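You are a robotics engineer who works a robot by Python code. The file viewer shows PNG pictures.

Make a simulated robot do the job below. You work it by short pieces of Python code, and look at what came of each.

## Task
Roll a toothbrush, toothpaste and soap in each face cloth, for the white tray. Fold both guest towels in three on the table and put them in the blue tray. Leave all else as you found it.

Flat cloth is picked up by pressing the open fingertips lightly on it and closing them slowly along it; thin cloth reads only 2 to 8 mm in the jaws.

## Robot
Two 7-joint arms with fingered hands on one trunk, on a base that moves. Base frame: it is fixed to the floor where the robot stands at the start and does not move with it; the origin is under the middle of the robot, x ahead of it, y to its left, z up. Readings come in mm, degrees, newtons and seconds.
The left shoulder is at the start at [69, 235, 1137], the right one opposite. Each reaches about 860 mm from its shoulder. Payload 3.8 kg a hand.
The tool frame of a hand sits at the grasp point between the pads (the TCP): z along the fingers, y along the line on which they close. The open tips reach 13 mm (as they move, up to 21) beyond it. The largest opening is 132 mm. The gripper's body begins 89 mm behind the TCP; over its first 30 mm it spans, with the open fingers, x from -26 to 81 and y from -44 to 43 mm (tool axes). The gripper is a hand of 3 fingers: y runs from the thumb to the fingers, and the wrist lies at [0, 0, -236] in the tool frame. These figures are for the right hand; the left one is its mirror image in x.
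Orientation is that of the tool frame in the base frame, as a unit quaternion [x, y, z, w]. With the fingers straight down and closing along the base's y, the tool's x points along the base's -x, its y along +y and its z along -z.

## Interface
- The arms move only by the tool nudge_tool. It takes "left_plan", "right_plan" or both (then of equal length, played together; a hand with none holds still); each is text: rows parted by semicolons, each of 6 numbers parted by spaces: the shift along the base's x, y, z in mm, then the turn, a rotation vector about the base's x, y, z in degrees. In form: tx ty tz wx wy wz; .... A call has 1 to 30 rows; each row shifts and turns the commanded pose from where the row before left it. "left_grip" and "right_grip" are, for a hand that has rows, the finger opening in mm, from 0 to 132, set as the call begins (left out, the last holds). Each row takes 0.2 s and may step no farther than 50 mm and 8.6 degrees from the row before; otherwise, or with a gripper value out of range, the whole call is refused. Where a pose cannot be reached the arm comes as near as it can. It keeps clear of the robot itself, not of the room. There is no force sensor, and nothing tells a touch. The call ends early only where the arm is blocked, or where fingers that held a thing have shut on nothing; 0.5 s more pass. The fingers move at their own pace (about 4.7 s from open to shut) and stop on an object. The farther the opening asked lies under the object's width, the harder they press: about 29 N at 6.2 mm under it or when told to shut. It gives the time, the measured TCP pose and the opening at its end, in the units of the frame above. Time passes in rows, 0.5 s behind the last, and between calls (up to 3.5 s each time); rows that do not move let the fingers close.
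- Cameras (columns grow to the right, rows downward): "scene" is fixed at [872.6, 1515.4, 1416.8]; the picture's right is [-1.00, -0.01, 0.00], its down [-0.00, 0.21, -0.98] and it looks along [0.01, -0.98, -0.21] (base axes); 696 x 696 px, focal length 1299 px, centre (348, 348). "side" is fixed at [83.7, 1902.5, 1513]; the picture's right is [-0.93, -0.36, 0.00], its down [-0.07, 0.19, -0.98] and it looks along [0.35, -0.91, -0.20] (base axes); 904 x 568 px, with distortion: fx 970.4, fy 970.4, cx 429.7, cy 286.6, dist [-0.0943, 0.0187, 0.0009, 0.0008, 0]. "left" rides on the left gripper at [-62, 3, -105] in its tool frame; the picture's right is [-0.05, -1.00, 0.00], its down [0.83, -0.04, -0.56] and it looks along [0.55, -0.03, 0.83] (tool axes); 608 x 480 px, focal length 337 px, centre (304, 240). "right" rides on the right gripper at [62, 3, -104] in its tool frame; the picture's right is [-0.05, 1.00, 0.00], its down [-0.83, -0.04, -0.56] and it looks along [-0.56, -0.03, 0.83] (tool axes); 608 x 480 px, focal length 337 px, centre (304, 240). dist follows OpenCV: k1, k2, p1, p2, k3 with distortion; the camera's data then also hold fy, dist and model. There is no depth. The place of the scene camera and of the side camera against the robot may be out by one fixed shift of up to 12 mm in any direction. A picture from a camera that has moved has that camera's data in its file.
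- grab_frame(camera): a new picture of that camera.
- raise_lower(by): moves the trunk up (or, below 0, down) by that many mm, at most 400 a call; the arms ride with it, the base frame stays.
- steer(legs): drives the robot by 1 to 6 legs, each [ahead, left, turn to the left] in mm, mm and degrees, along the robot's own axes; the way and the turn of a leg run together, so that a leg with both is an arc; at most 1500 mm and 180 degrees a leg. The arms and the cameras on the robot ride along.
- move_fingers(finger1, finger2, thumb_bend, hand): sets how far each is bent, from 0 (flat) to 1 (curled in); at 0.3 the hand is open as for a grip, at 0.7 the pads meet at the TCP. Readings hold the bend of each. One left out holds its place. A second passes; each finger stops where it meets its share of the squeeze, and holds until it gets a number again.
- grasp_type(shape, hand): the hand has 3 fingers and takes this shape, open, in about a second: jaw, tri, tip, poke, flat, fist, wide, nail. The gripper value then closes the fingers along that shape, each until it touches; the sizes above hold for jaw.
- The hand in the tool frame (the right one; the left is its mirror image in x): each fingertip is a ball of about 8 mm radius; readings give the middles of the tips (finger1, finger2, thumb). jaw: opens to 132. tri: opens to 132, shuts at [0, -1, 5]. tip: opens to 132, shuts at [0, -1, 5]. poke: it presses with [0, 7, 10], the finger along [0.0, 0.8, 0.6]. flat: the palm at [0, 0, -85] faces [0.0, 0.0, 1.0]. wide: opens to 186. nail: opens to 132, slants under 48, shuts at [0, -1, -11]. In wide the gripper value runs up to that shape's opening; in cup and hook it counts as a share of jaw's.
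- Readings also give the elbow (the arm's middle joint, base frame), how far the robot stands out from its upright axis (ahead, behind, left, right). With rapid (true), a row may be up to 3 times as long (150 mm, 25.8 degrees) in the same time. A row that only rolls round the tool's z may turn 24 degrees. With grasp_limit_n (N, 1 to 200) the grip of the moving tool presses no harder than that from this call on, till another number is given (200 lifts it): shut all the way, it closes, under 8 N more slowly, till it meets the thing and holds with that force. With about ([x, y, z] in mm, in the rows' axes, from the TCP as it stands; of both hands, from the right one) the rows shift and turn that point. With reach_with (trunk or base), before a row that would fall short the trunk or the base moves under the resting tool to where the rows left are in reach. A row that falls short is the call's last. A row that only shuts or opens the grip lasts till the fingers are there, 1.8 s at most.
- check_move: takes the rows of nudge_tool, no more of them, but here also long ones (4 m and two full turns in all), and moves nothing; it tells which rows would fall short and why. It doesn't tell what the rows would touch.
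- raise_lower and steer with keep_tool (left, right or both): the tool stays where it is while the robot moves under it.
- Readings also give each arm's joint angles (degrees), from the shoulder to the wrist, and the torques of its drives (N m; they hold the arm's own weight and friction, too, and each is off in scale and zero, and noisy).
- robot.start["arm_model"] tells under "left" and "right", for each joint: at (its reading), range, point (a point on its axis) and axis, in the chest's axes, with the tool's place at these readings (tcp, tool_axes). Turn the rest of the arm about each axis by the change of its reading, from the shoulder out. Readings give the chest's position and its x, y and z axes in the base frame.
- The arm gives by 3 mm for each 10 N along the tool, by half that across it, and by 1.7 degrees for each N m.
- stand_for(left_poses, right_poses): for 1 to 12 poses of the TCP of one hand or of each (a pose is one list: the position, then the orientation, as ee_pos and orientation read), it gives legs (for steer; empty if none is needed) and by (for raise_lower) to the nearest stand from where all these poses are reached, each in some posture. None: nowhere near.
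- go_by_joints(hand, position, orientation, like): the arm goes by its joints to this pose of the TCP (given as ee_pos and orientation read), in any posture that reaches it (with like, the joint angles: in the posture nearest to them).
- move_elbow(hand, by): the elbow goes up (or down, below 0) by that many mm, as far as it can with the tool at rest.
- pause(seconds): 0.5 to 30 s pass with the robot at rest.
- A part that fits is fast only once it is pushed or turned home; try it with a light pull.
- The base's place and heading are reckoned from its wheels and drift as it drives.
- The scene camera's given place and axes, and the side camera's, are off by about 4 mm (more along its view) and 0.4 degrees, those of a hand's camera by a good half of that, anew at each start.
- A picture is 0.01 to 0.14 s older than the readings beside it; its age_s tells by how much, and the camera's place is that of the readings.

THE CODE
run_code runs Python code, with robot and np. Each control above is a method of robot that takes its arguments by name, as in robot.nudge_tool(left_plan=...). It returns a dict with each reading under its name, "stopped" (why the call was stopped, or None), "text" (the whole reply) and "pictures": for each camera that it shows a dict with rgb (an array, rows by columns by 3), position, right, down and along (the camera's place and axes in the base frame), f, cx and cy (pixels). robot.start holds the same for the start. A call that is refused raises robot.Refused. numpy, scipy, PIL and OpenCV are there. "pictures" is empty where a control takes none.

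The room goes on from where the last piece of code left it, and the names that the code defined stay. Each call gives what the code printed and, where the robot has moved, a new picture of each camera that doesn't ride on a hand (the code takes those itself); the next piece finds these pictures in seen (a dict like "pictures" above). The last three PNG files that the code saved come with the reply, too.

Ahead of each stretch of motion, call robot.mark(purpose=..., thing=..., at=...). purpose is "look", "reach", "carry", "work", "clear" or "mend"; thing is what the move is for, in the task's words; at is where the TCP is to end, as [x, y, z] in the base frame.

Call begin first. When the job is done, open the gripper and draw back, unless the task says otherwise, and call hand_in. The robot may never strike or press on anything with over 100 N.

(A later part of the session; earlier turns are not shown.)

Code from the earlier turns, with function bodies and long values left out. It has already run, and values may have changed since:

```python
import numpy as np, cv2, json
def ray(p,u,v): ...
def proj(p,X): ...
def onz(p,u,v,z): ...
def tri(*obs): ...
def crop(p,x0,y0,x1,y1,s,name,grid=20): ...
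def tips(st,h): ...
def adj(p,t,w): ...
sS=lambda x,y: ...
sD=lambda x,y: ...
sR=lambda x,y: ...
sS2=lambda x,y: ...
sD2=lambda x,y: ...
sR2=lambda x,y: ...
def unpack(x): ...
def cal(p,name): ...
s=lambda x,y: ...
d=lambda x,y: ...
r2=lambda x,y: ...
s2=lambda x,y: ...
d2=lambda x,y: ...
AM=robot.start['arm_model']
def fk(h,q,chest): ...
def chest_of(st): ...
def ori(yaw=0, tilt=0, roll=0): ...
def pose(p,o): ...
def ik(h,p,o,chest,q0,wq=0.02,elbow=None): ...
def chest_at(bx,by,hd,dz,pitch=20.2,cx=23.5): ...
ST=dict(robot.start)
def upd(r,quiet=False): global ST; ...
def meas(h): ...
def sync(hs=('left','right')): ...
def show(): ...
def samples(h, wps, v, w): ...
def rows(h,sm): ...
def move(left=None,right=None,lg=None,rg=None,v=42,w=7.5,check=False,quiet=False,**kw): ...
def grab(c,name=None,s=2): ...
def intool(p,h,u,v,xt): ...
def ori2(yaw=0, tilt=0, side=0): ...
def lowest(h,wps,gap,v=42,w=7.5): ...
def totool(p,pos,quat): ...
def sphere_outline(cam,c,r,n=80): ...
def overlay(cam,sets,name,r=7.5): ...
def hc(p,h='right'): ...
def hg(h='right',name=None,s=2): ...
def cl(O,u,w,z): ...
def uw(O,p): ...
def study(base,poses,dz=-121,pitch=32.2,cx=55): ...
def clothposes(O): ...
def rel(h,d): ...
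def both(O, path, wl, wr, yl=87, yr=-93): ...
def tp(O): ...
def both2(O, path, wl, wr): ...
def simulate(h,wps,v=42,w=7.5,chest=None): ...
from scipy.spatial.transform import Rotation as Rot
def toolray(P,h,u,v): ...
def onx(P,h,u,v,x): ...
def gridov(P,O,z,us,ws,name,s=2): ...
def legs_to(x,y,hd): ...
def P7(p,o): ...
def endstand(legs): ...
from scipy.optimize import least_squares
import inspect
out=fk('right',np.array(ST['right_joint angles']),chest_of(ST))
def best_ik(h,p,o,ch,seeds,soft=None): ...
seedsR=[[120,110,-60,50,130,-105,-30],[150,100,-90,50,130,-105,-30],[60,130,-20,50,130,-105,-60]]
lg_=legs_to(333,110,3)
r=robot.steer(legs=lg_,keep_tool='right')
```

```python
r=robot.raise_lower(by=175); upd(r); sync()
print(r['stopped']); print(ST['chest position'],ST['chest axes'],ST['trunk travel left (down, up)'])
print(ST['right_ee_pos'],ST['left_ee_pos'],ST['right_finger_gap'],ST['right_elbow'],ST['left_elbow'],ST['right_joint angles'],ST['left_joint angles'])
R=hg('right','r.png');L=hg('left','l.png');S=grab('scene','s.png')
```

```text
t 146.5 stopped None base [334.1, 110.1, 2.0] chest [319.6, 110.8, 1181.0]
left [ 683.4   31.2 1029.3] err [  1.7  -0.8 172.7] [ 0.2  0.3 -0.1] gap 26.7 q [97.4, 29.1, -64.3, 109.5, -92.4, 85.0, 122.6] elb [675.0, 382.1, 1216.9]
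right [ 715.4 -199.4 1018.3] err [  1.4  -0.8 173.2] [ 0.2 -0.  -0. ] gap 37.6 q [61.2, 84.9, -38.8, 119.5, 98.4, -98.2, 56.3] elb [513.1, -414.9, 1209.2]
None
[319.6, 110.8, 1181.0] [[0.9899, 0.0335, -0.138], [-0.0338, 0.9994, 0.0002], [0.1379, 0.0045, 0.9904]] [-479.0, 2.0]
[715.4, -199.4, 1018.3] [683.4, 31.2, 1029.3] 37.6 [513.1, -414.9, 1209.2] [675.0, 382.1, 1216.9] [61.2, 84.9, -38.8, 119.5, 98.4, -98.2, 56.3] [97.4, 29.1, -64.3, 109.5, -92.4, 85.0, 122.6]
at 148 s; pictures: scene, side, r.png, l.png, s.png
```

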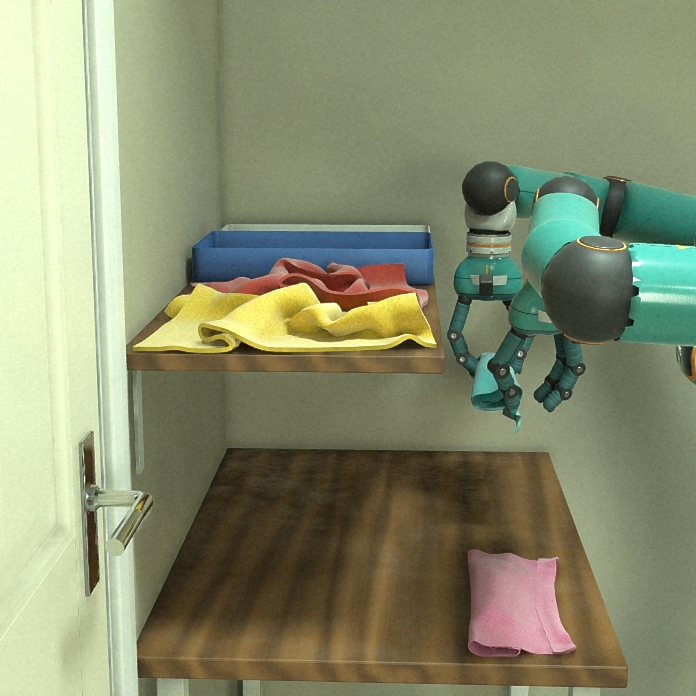

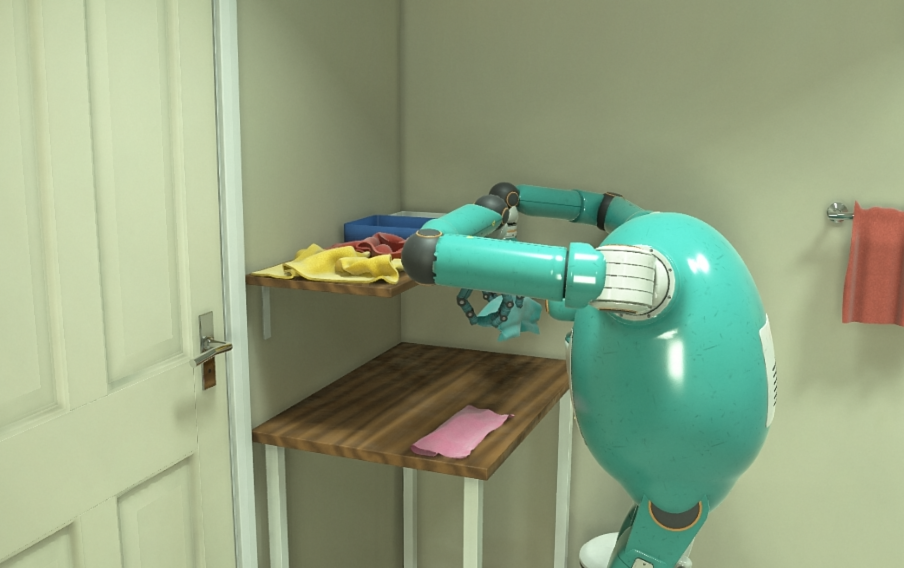

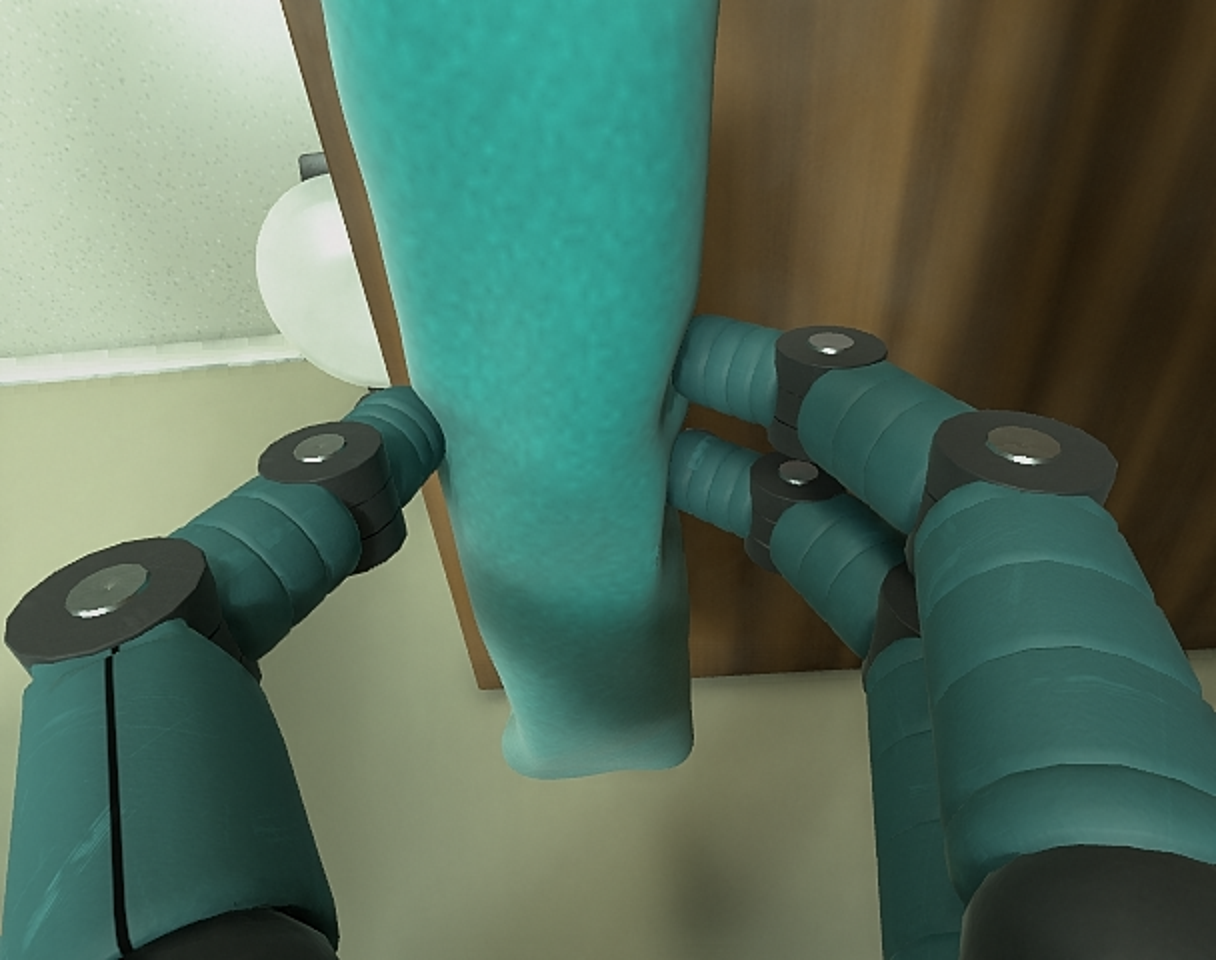

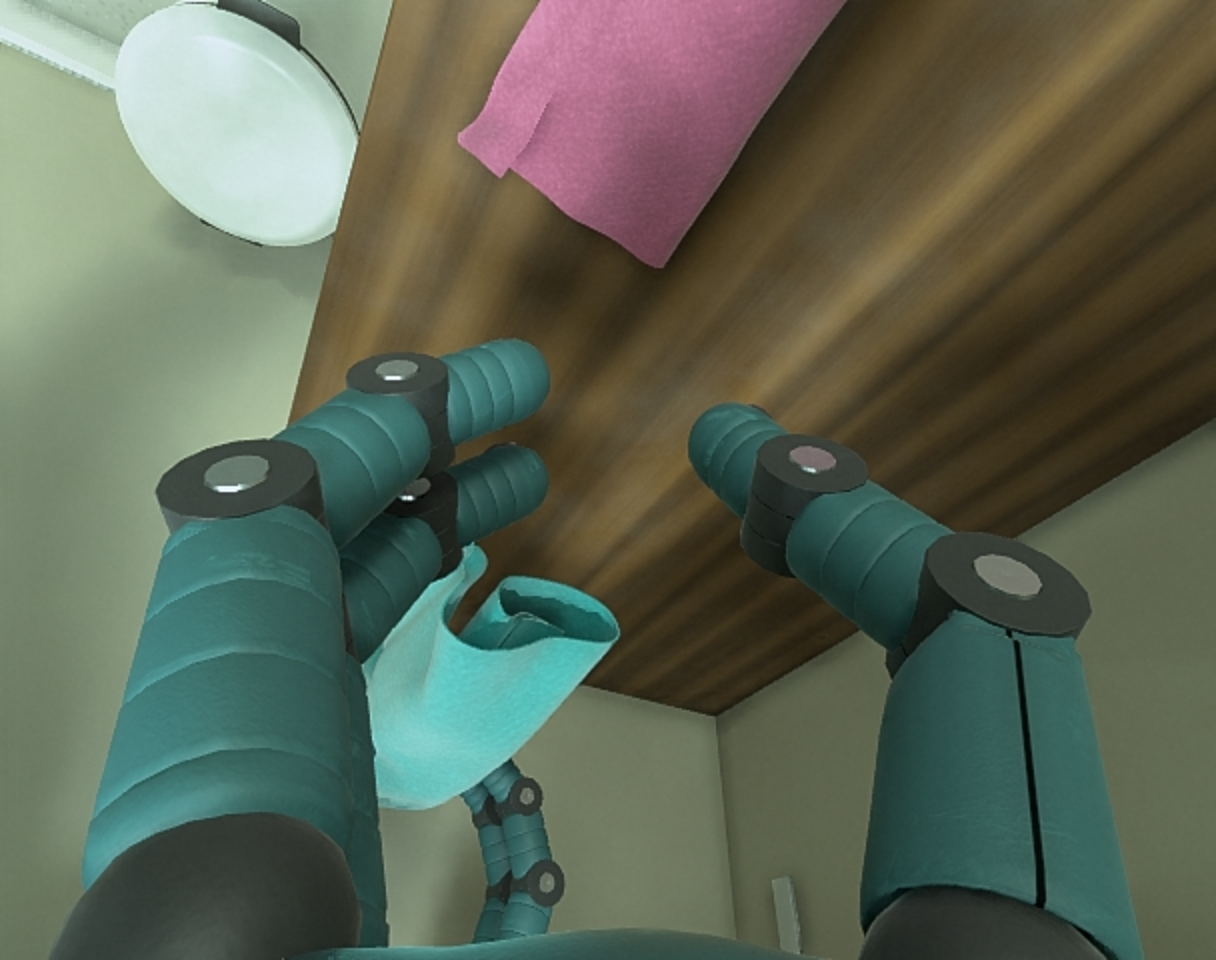

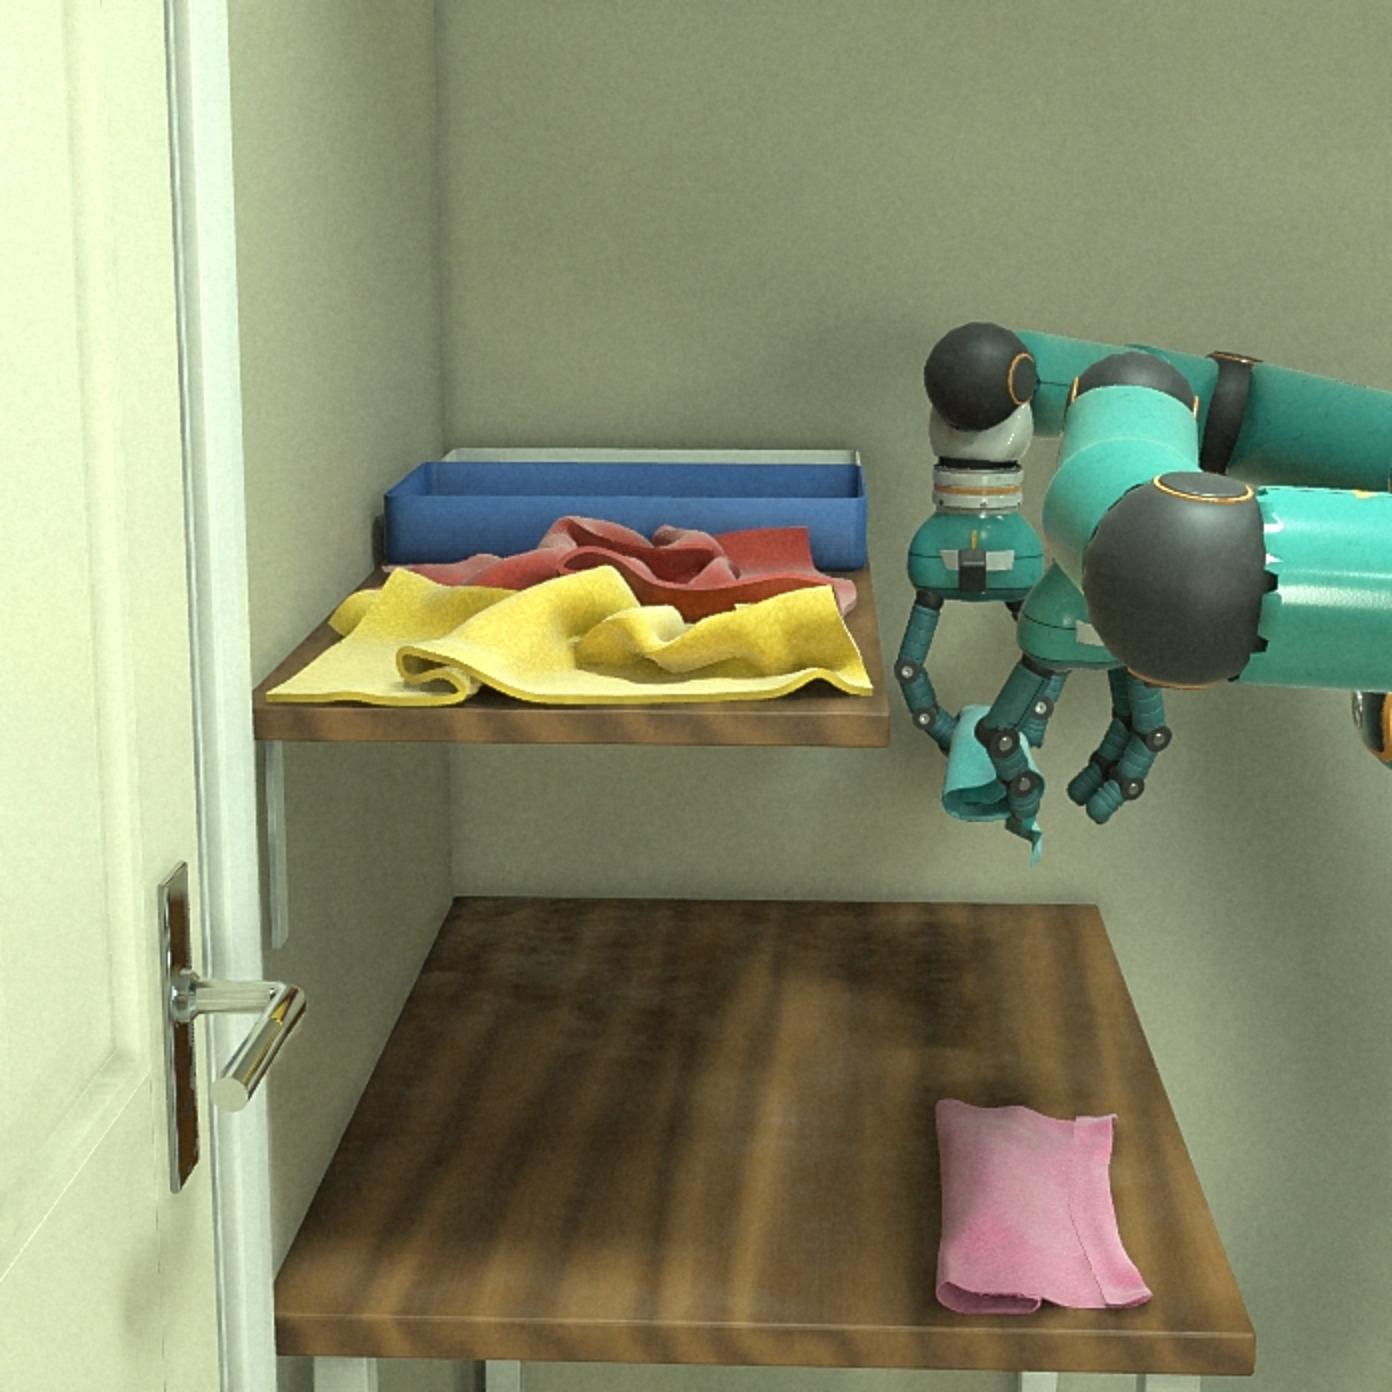

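```python
def lean(o,deg,az):
    # wrist leans by deg toward azimuth az (world)
    a=np.radians(az); axv=np.array([-np.sin(a),np.cos(a),0])
    return Rot.from_rotvec(axv*np.radians(deg))*o
print(np.round(lean(ori2(-93,0,0),10,180).apply([0,0,-236]),1))
ch=chest_of(ST)
for p,o in (((918,-462,1158),(6,-20)),((918,-462,1158),(10,-20)),((918,-406,1160),(6,0)),((918,-406,1160),(10,0)),((918,-406,1160),(14,0)),((922,-400,1260),(15,-15)),((922,-400,1280),(20,-15)),((922,-360,1240),(12,0))):
    q,e,m,el=best_ik('right',np.array(p,float),ori2(-2,*o),ch,seedsR)
    print('   ',p,o,np.round(q),'err %.1f margin %.1f'%(e,m),np.round(el))
A=np.array
rw=[(A([702,-215,1130.]),lean(ori2(-86,0,0),8,185),3),(A([700,-255,1240.]),lean(ori2(-66,0,0),17,185),4),(A([765,-320,1285.]),lean(ori2(-38,0,0),21,178),4),(A([860,-375,1288.]),lean(ori2(-12,0,0),22,160),4),(A([922,-398,1272.]),ori2(-2,17,-14),3)]
simulate('right',rw)
r_=move(right=rw,check=True)
print(r_['text'] if isinstance(r_,dict) else r_)
```

```text
[-41.    0.  232.4]
    (918, -462, 1158) (6, -20) [ 113.   64. -110.   31.  100.  -90. -100.] err 0.0 margin 25.0 [ 617. -297. 1316.]
    (918, -462, 1158) (10, -20) [ 113.   71. -104.   42.   95.  -88.  -93.] err 0.0 margin 27.5 [ 594. -324. 1320.]
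    (918, -406, 1160) (6, 0) [ 111.   58. -110.   12.  121.  -99. -110.] err 2.1 margin 10.3 [ 639. -271. 1303.]
    (918, -406, 1160) (10, 0) [ 116.   68. -113.   33.  122.  -90. -101.] err 0.0 margin 24.9 [ 600. -312. 1327.]
    (918, -406, 1160) (14, 0) [111.  76. -96.  45. 109. -88. -95.] err 0.0 margin 26.7 [ 577. -343. 1317.]
    (922, -400, 1260) (15, -15) [ 130.   65. -122.   36.  112.  -90.  -94.] err 0.0 margin 24.7 [ 589. -282. 1380.]
    (922, -400, 1280) (20, -15) [ 131.   70. -111.   43.  102.  -90.  -89.] err 0.0 margin 25.0 [ 572. -303. 1381.]
    (922, -360, 1240) (12, 0) [ 126.   61. -124.   26.  130.  -96. -101.] err 0.0 margin 19.3 [ 607. -271. 1364.]
   right [ 711. -205. 1056.] err 0.0 [ 63.  89. -35. 121. 102. -99.  54.] elb [ 501. -419. 1228.] wr [ 701. -206. 1291.]
   right [ 706. -210. 1093.] err 0.0 [  66.   92.  -32.  121.  105. -101.   50.] elb [ 489. -422. 1245.] wr [ 685. -211. 1328.]
   right [ 702. -215. 1130.] err 0.0 [  68.   94.  -29.  120.  108. -103.   47.] elb [ 478. -423. 1259.] wr [ 669. -218. 1364.]
   right [ 702. -225. 1158.] err 0.0 [  70.   96.  -27.  118.  109. -104.   40.] elb [ 469. -424. 1269.] wr [ 660. -227. 1390.]
   right [ 701. -235. 1185.] err 0.0 [  72.   98.  -25.  116.  110. -106.   33.] elb [ 462. -424. 1276.] wr [ 650. -238. 1415.]
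   right [ 700. -245. 1212.] err 0.0 [  74.   99.  -23.  113.  111. -108.   26.] elb [ 457. -424. 1282.] wr [ 641. -249. 1441.]
   right [ 700. -255. 1240.] err 0.0 [  76.   99.  -21.  110.  111. -111.   19.] elb [ 455. -423. 1287.] wr [ 631. -261. 1466.]
   right [ 716. -271. 1251.] err 0.0 [  78.   97.  -22.  105.  107. -114.    8.] elb [ 467. -420. 1284.] wr [ 644. -274. 1476.]
   right [ 732. -288. 1262.] err 0.0 [  81.   95.  -24.  101.  103. -115.   -3.] elb [ 476. -417. 1285.] wr [ 656. -288. 1486.]
   right [ 749. -304. 1274.] err 0.0 [  86.   94.  -29.   96.  100. -115.  -15.] elb [ 482. -413. 1290.] wr [ 668. -302. 1496.]
   right [ 765. -320. 1285.] err 0.0 [  90.   93.  -33.   90.   97. -115.  -26.] elb [ 489. -409. 1295.] wr [ 680. -317. 1505.]
   right [ 789. -334. 1286.] err 0.0 [  94.   90.  -38.   85.   92. -115.  -37.] elb [ 505. -400. 1299.] wr [ 706. -324. 1506.]
   right [ 812. -348. 1286.] err 0.0 [  97.   87.  -41.   78.   87. -115.  -49.] elb [ 522. -390. 1301.] wr [ 730. -331. 1507.]
   right [ 836. -361. 1287.] err 0.0 [  99.   84.  -43.   72.   82. -114.  -60.] elb [ 538. -379. 1304.] wr [ 754. -338. 1507.]
   right [ 860. -375. 1288.] err 0.0 [ 102.   80.  -46.   64.   77. -113.  -72.] elb [ 554. -366. 1309.] wr [ 777. -345. 1507.]
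   right [ 881. -383. 1283.] err 0.0 [ 104.   76.  -50.   57.   73. -112.  -79.] elb [ 572. -349. 1314.] wr [ 804. -343. 1502.]
   right [ 901. -390. 1277.] err 0.0 [ 107.   71.  -53.   49.   68. -110.  -86.] elb [ 590. -328. 1320.] wr [ 831. -341. 1497.]
   right [ 922. -398. 1272.] err 0.0 [ 110.   65.  -57.   37.   64. -107.  -94.] elb [ 609. -300. 1328.] wr [ 857. -339. 1491.]
18 rows: every row is in reach
right fingertips at the last pose, as now bent (base frame): [[912.0, -383.0, 1262.0], [935.0, -386.0, 1269.0], [918.0, -437.0, 1279.0]]
every row is in reach
right fingertips at the last pose, as now bent (base frame): [[912.0, -383.0, 1262.0], [935.0, -386.0, 1269.0], [918.0, -437.0, 1279.0]]
at 148 s; pictures: scene, side
```

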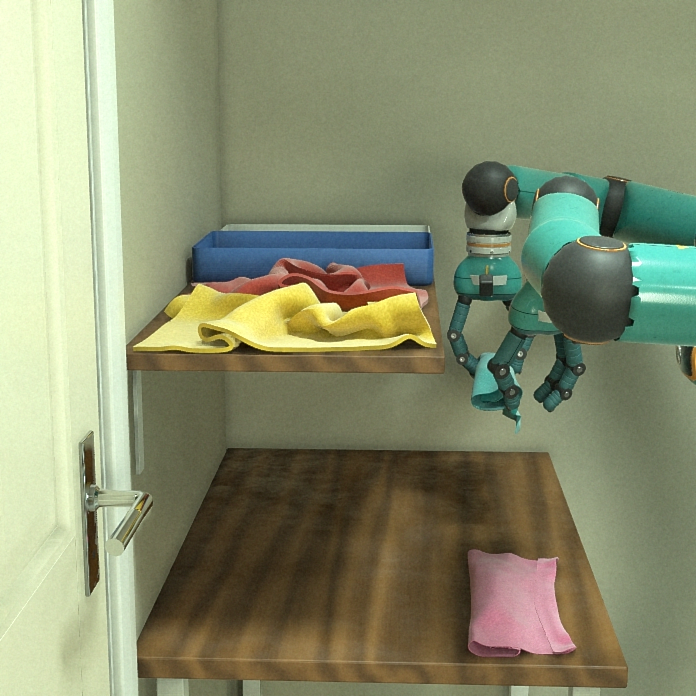

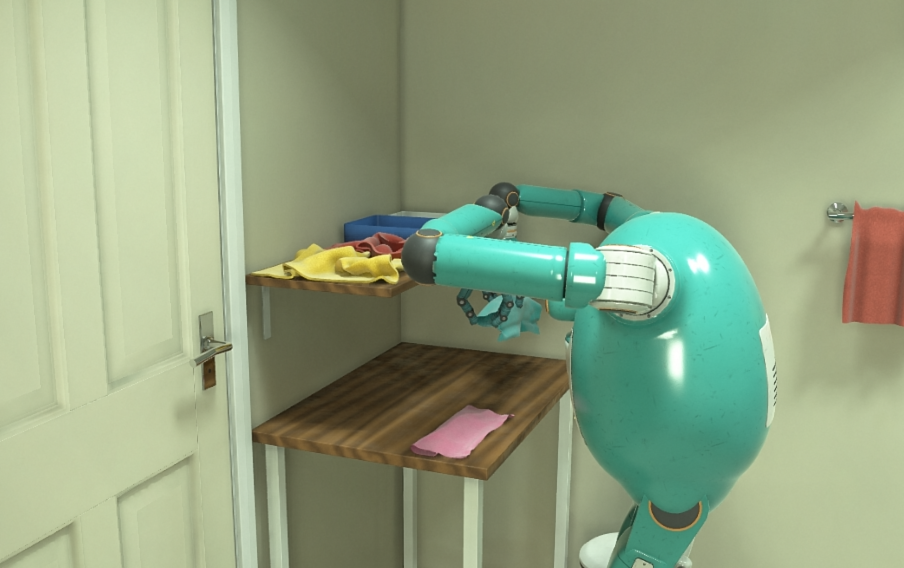

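```python
lw=[(A([685,140,1100.]),lean(ori2(122,0,0),17,140),4),(A([700,250,1200.]),lean(ori2(132,0,0),22,160),4),(A([750,320,1275.]),lean(ori2(142,0,0),26,175),4),(A([750,320,1275.]),lean(ori2(142,0,0),26,175),6)]
simulate('left',lw[:3])
r_=move(left=lw,right=rw,check=True)
```

```text
left [ 684.   58. 1047.] err 0.0 [ 98.  34. -62. 114. -91.  87. 125.] elb [ 672.  406. 1228.] wr [ 653.  111. 1275.]
   left [ 684.   86. 1065.] err 0.0 [ 98.  38. -61. 118. -89.  88. 127.] elb [ 665.  430. 1240.] wr [ 646.  136. 1292.]
   left [ 685.  113. 1082.] err 0.0 [ 99.  43. -58. 121. -87.  90. 128.] elb [ 656.  453. 1251.] wr [ 639.  160. 1309.]
   left [ 685.  140. 1100.] err 0.0 [ 99.  48. -56. 123. -85.  91. 128.] elb [ 645.  476. 1262.] wr [ 632.  184. 1326.]
   left [ 689.  168. 1125.] err 0.0 [101.  53. -53. 124. -82.  93. 128.] elb [ 631.  499. 1275.] wr [ 628.  209. 1349.]
   left [ 692.  195. 1150.] err 0.0 [102.  58. -51. 125. -80.  95. 127.] elb [ 614.  519. 1287.] wr [ 624.  233. 1373.]
   left [ 696.  222. 1175.] err 0.0 [103.  62. -48. 124. -77.  97. 126.] elb [ 597.  538. 1297.] wr [ 620.  257. 1396.]
   left [ 700.  250. 1200.] err 0.0 [104.  67. -46. 123. -75.  99. 124.] elb [ 579.  555. 1306.] wr [ 617.  280. 1419.]
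   left [ 712.  268. 1219.] err 0.0 [105.  68. -46. 120. -76. 101. 122.] elb [ 571.  560. 1312.] wr [ 624.  293. 1436.]
   left [ 725.  285. 1238.] err 0.0 [106.  70. -46. 116. -76. 103. 120.] elb [ 565.  563. 1318.] wr [ 631.  305. 1453.]
   left [ 738.  302. 1256.] err 0.0 [107.  71. -46. 113. -77. 105. 118.] elb [ 560.  565. 1323.] wr [ 639.  317. 1470.]
   left [ 750.  320. 1275.] err 0.0 [109.  71. -47. 109. -79. 107. 116.] elb [ 556.  566. 1329.] wr [ 647.  329. 1487.]
18 rows: every row is in reach
left fingertips at the last pose, as now bent (base frame): [[730.0, 310.0, 1263.0], [747.0, 296.0, 1272.0], [764.0, 339.0, 1279.0]]
right fingertips at the last pose, as now bent (base frame): [[912.0, -383.0, 1262.0], [935.0, -386.0, 1269.0], [918.0, -437.0, 1279.0]]
at 148 s; pictures: scene, side
```

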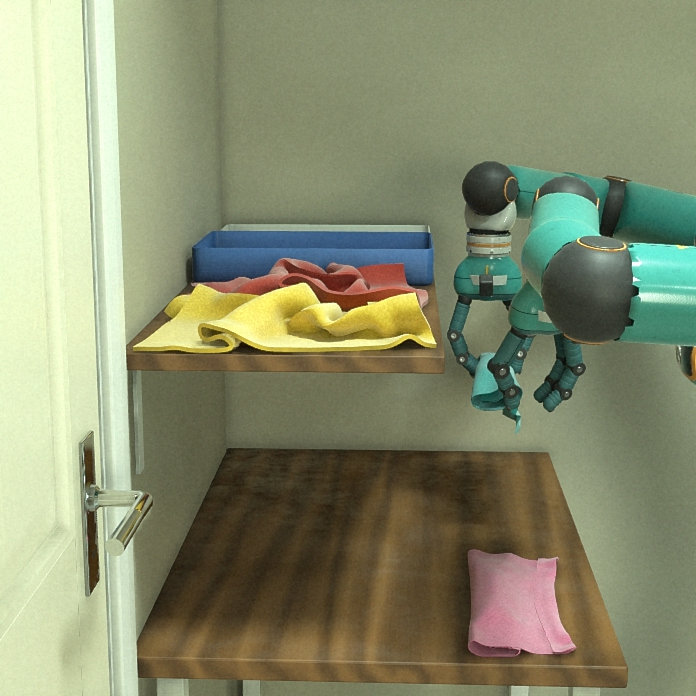

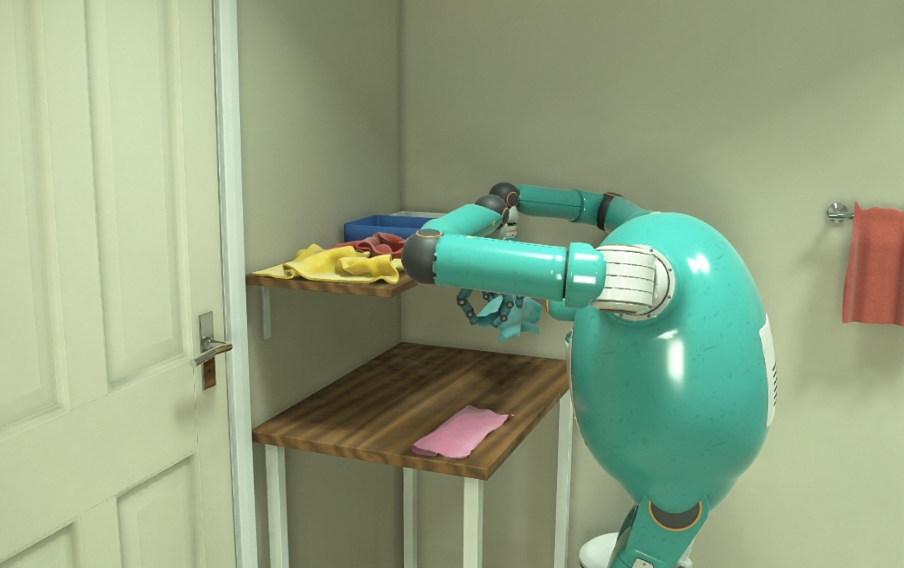

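```python
lw=[(A([685,130,1100.]),lean(ori2(122,0,0),17,140),4),(A([700,220,1205.]),lean(ori2(134,0,0),22,160),4),(A([740,275,1280.]),lean(ori2(145,0,0),26,172),4),(A([740,275,1280.]),lean(ori2(145,0,0),26,172),6)]
robot.mark(purpose="carry",thing="rolled face cloth",at=[918,-462,1158])
r=move(left=lw,right=rw,lg=45)
print(ST['right_fingertips'])
R=hg('right','r.png');L=hg('left','l.png');S=grab('scene','s.png'); Lsh1=L
```

```text
t 151.8 stopped None base [334.0, 110.2, 2.0] chest [317.1, 111.3, 1182.2]
left [ 739.2  275.5 1282.1] err [-0.8  0.5  2.1] [-0.1 -0.2 -0.1] gap 44.4 q [117.2, 68.4, -55.7, 108.9, -75.5, 102.0, 124.6] elb [554.9, 545.0, 1360.1]
right [ 920.5 -397.3 1273.8] err [-1.5  0.7  1.8] [ 0.1 -0.2  0.2] gap 37.4 q [111.3, 65.6, -61.7, 36.7, 67.9, -105.3, -94.3] elb [603.7, -299.0, 1335.1]
[[11.8, 15.8, 5.7], [-12.9, 14.3, 5.0], [0.1, -39.5, 3.1]]
at 154 s; pictures: scene, side, r.png, l.png, s.png
```

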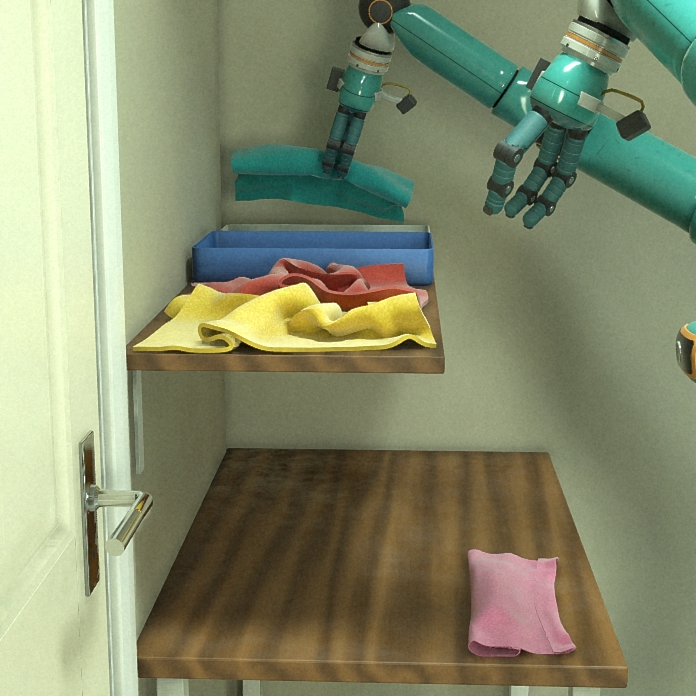

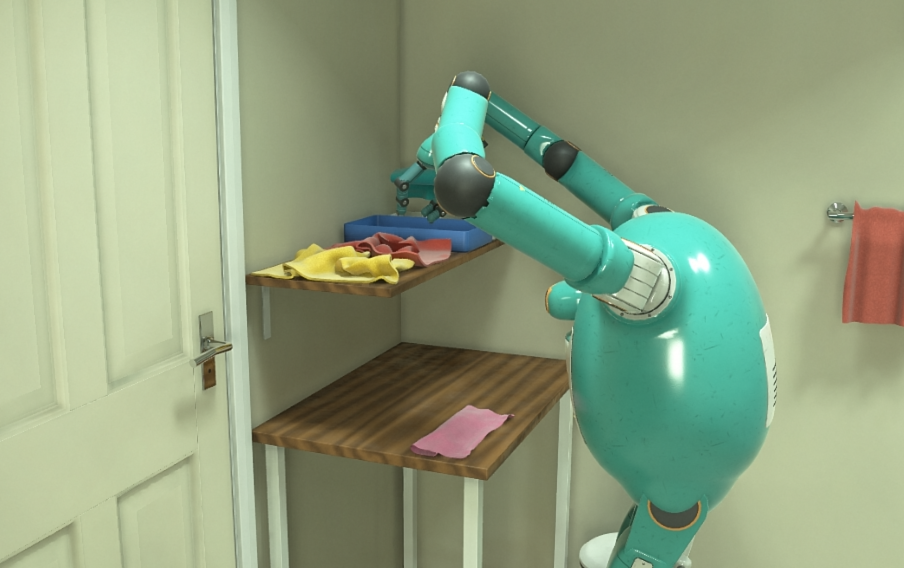

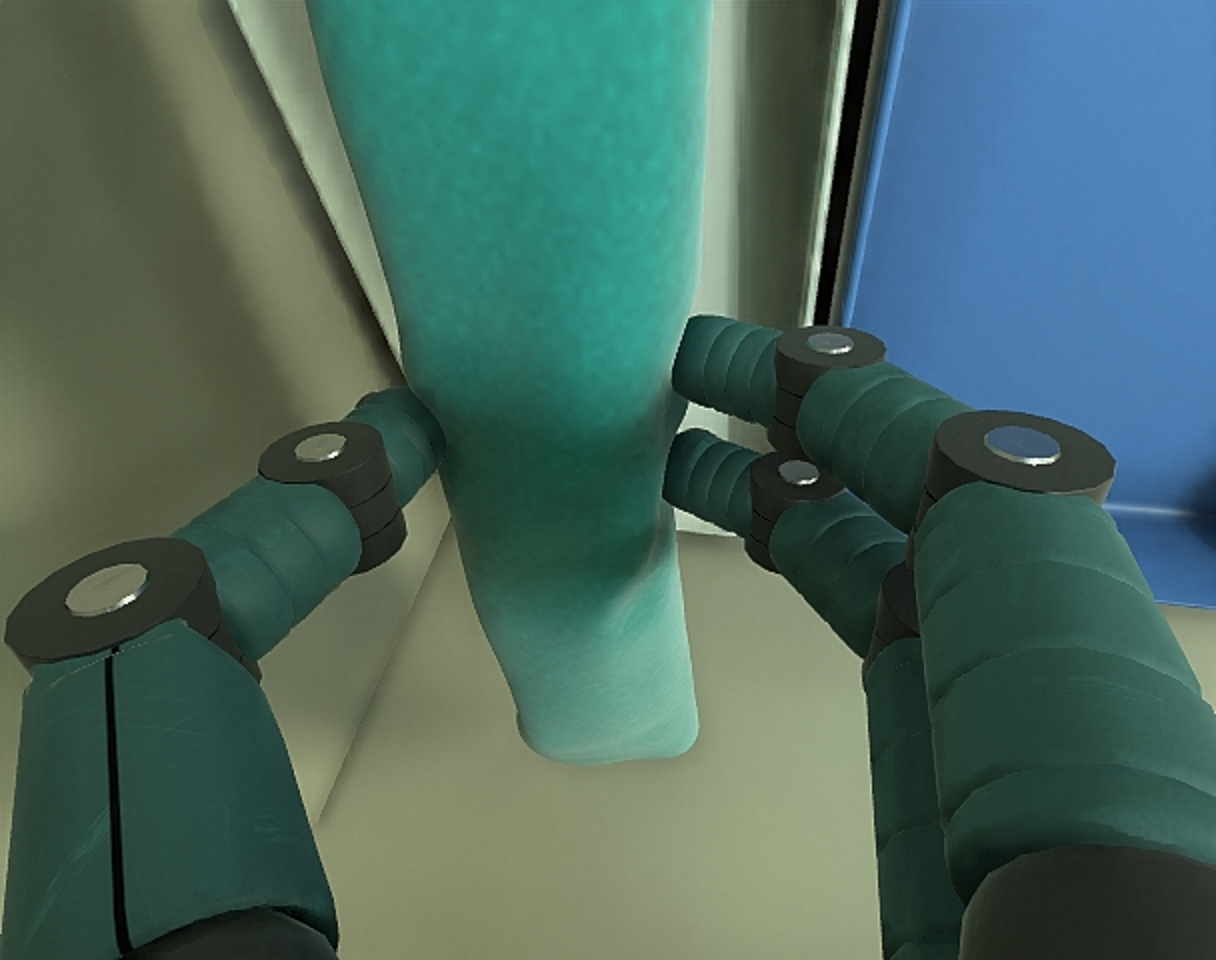

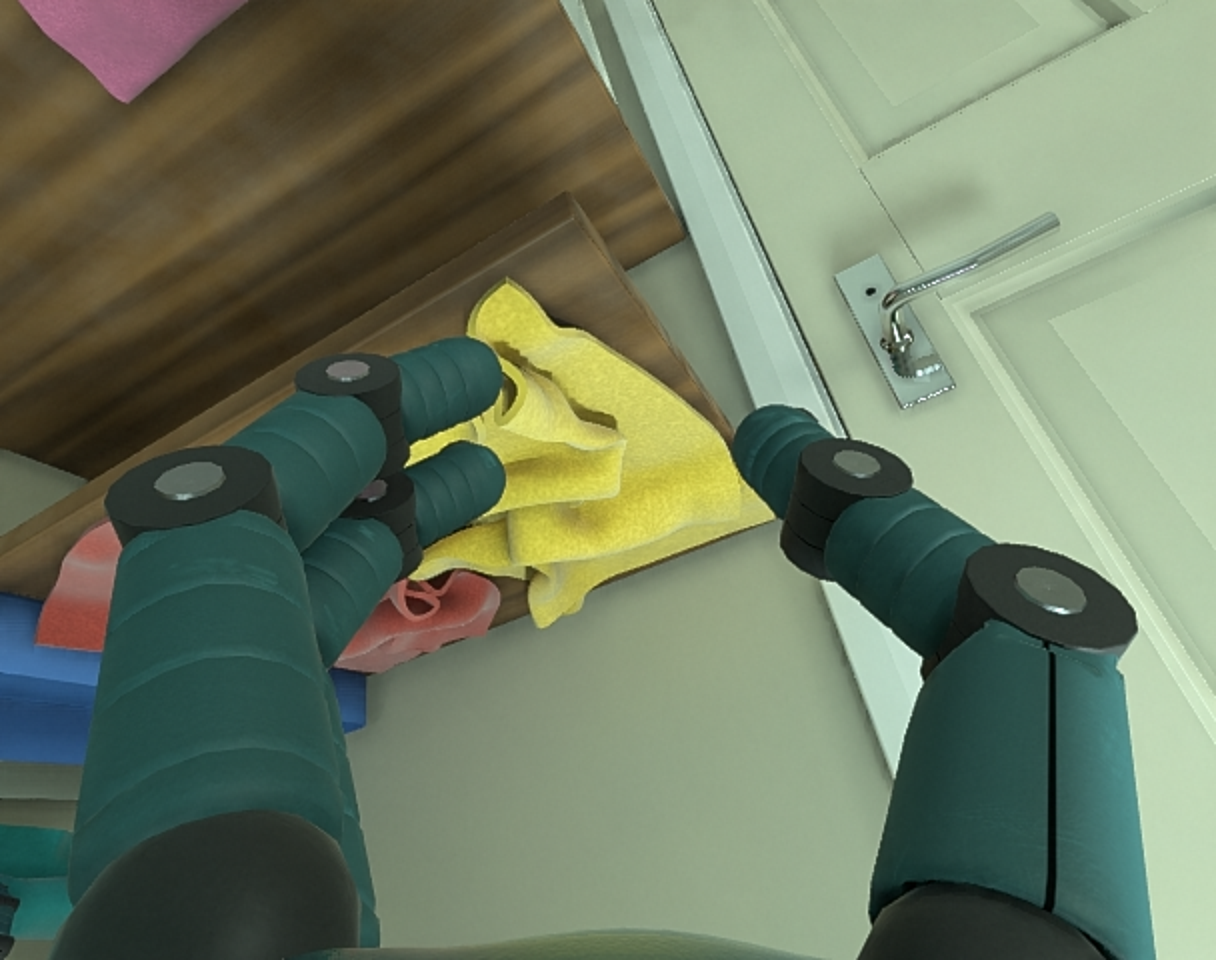

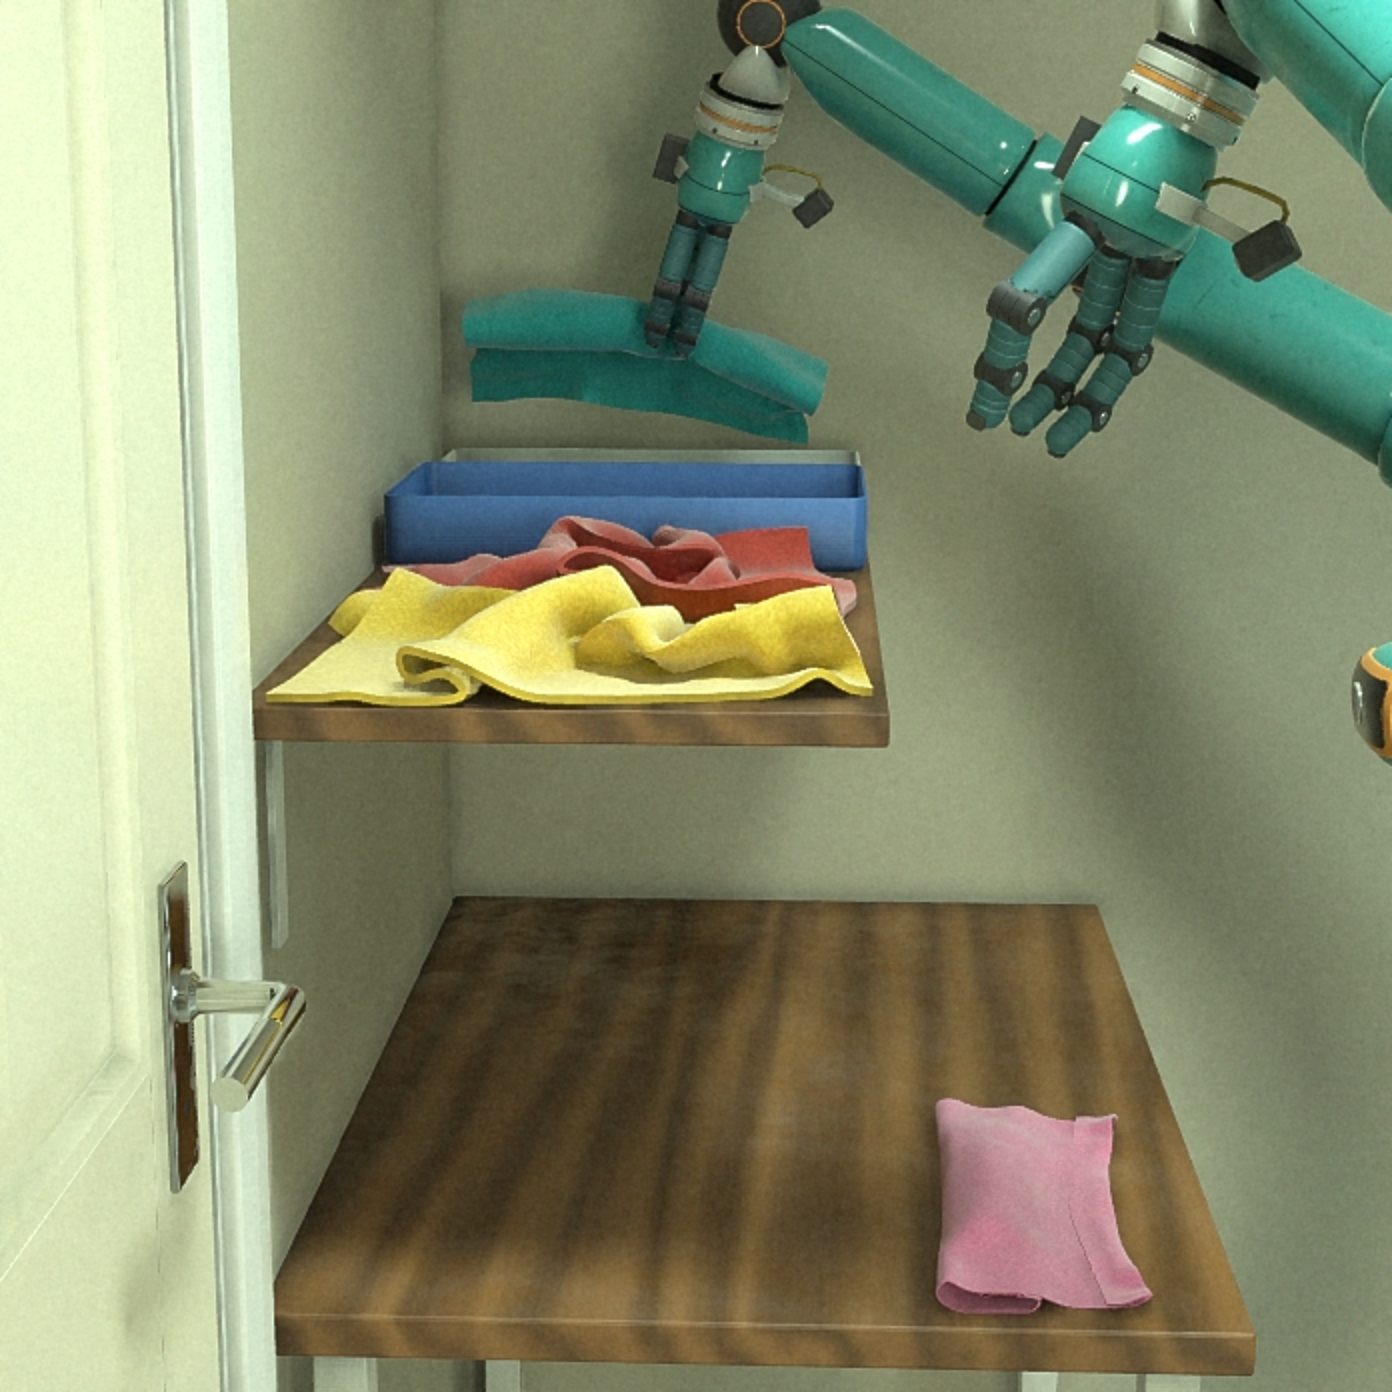

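```python
for nm,pts,z in (('white L rim',[(850,2),(830,160),(808,322)],1171),('white R rim',[(230,2),(310,180),(398,380)],1171),('white far rim',[(682,533),(738,537)],1171),('blue R rim',[(900,2),(846,320)],1181),('blue far',[(1160,602),(1212,606)],1181),('white floor L',[(745,50),(738,300)],1134)):
    print(nm,[np.round(onz(R,a/2,b/2,z),0).tolist() for a,b in pts])
Sc_=cal(S,'scene')
def ony(P,u,v,y):
    d=np.array(P['right'])*(u-P['cx'])/P['f']+np.array(P['down'])*(v-P['cy'])/P['f']+np.array(P['along']); c=np.array(P['position'])
    return c+d*(y-c[1])/d[1]
for nm,(a,b),y in (('roll far top',(465,303),-405),('roll far bot',(465,345),-390),('roll near',(827,365),-405),('near bot',(815,413),-390),('tail near',(807,442),-430),('tail mid',(660,408),-430),('tail far',(472,401),-430),('finger1 tip',(683,348),-383),('finger2 tip',(657,339),-386),('tray far',(455,449),-520),('tray near',(858,451),-508)):
    print(nm,np.round(ony(Sc_,a/2,b/2,y),0))
print(tips(ST,'right'))
```

```text
white L rim [[887.0, -362.0, 1171.0], [923.0, -363.0, 1171.0], [975.0, -365.0, 1171.0]]
white R rim [[873.0, -519.0, 1171.0], [921.0, -522.0, 1171.0], [1007.0, -528.0, 1171.0]]
white far rim [[1100.0, -415.0, 1171.0], [1099.0, -388.0, 1171.0]]
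blue R rim [[885.0, -353.0, 1181.0], [966.0, -355.0, 1181.0]]
blue far [[1103.0, -220.0, 1181.0], [1103.0, -203.0, 1181.0]]
white floor L [[908.0, -389.0, 1134.0], [993.0, -391.0, 1134.0]]
roll far top [1075. -405. 1293.]
roll far bot [1074. -390. 1263.]
roll near [ 808. -405. 1247.]
near bot [ 817. -390. 1213.]
tail near [ 822. -430. 1187.]
tail mid [ 932. -430. 1213.]
tail far [1074. -430. 1218.]
finger1 tip [ 914. -383. 1262.]
finger2 tip [ 933. -386. 1268.]
tray far [1097. -520. 1171.]
tray near [ 779. -508. 1172.]
[[ 912.4 -383.1 1261.4]
 [ 935.7 -385.1 1269.7]
 [ 917.2 -436.3 1280. ]]
at 154 s; pictures: none, as the robot has not moved
```

```python
rw=[(A([921,-408,1235.]),ori2(-2,13,-15),1),(A([921,-414,1200.]),ori2(-2,10,-16),2),(A([920,-438,1180.]),ori2(-2,8,-18),2),(A([919,-460,1163.]),ori2(-2,7,-20),2)]
r_=move(right=rw,check=True)
if 'every row is in reach' in r_['text']:
    r=move(right=rw)
    print(tips(ST,'right'))
    R=hg('right','r.png');S=grab('scene','s0.png');crop(S,180,130,460,300,5,'s.png',grid=1000)
```

```text
7 rows: every row is in reach
right fingertips at the last pose, as now bent (base frame): [[908.0, -446.0, 1153.0], [931.0, -448.0, 1157.0], [915.0, -498.0, 1174.0]]
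t 159.3 stopped None base [334.0, 110.1, 2.0] chest [316.8, 111.1, 1182.2]
left [ 739.   275.4 1282.1] err [-1.   0.4  2.1] [-0.1 -0.2 -0. ] gap 44.4 q [117.2, 68.4, -55.7, 108.9, -75.5, 102.0, 124.6] elb [554.9, 545.0, 1360.1]
right [ 917.7 -459.  1164.5] err [-1.3  1.   1.5] [ 0.1 -0.3  0.3] gap 37.4 q [99.8, 64.8, -63.8, 32.7, 65.0, -100.1, -100.2] elb [618.0, -308.9, 1284.9]
[[ 907.8 -445.8 1152.4]
 [ 932.1 -447.7 1156.7]
 [ 915.1 -497.1 1174.9]]
at 159 s; pictures: scene, side, r.png, s0.png, s.png
```

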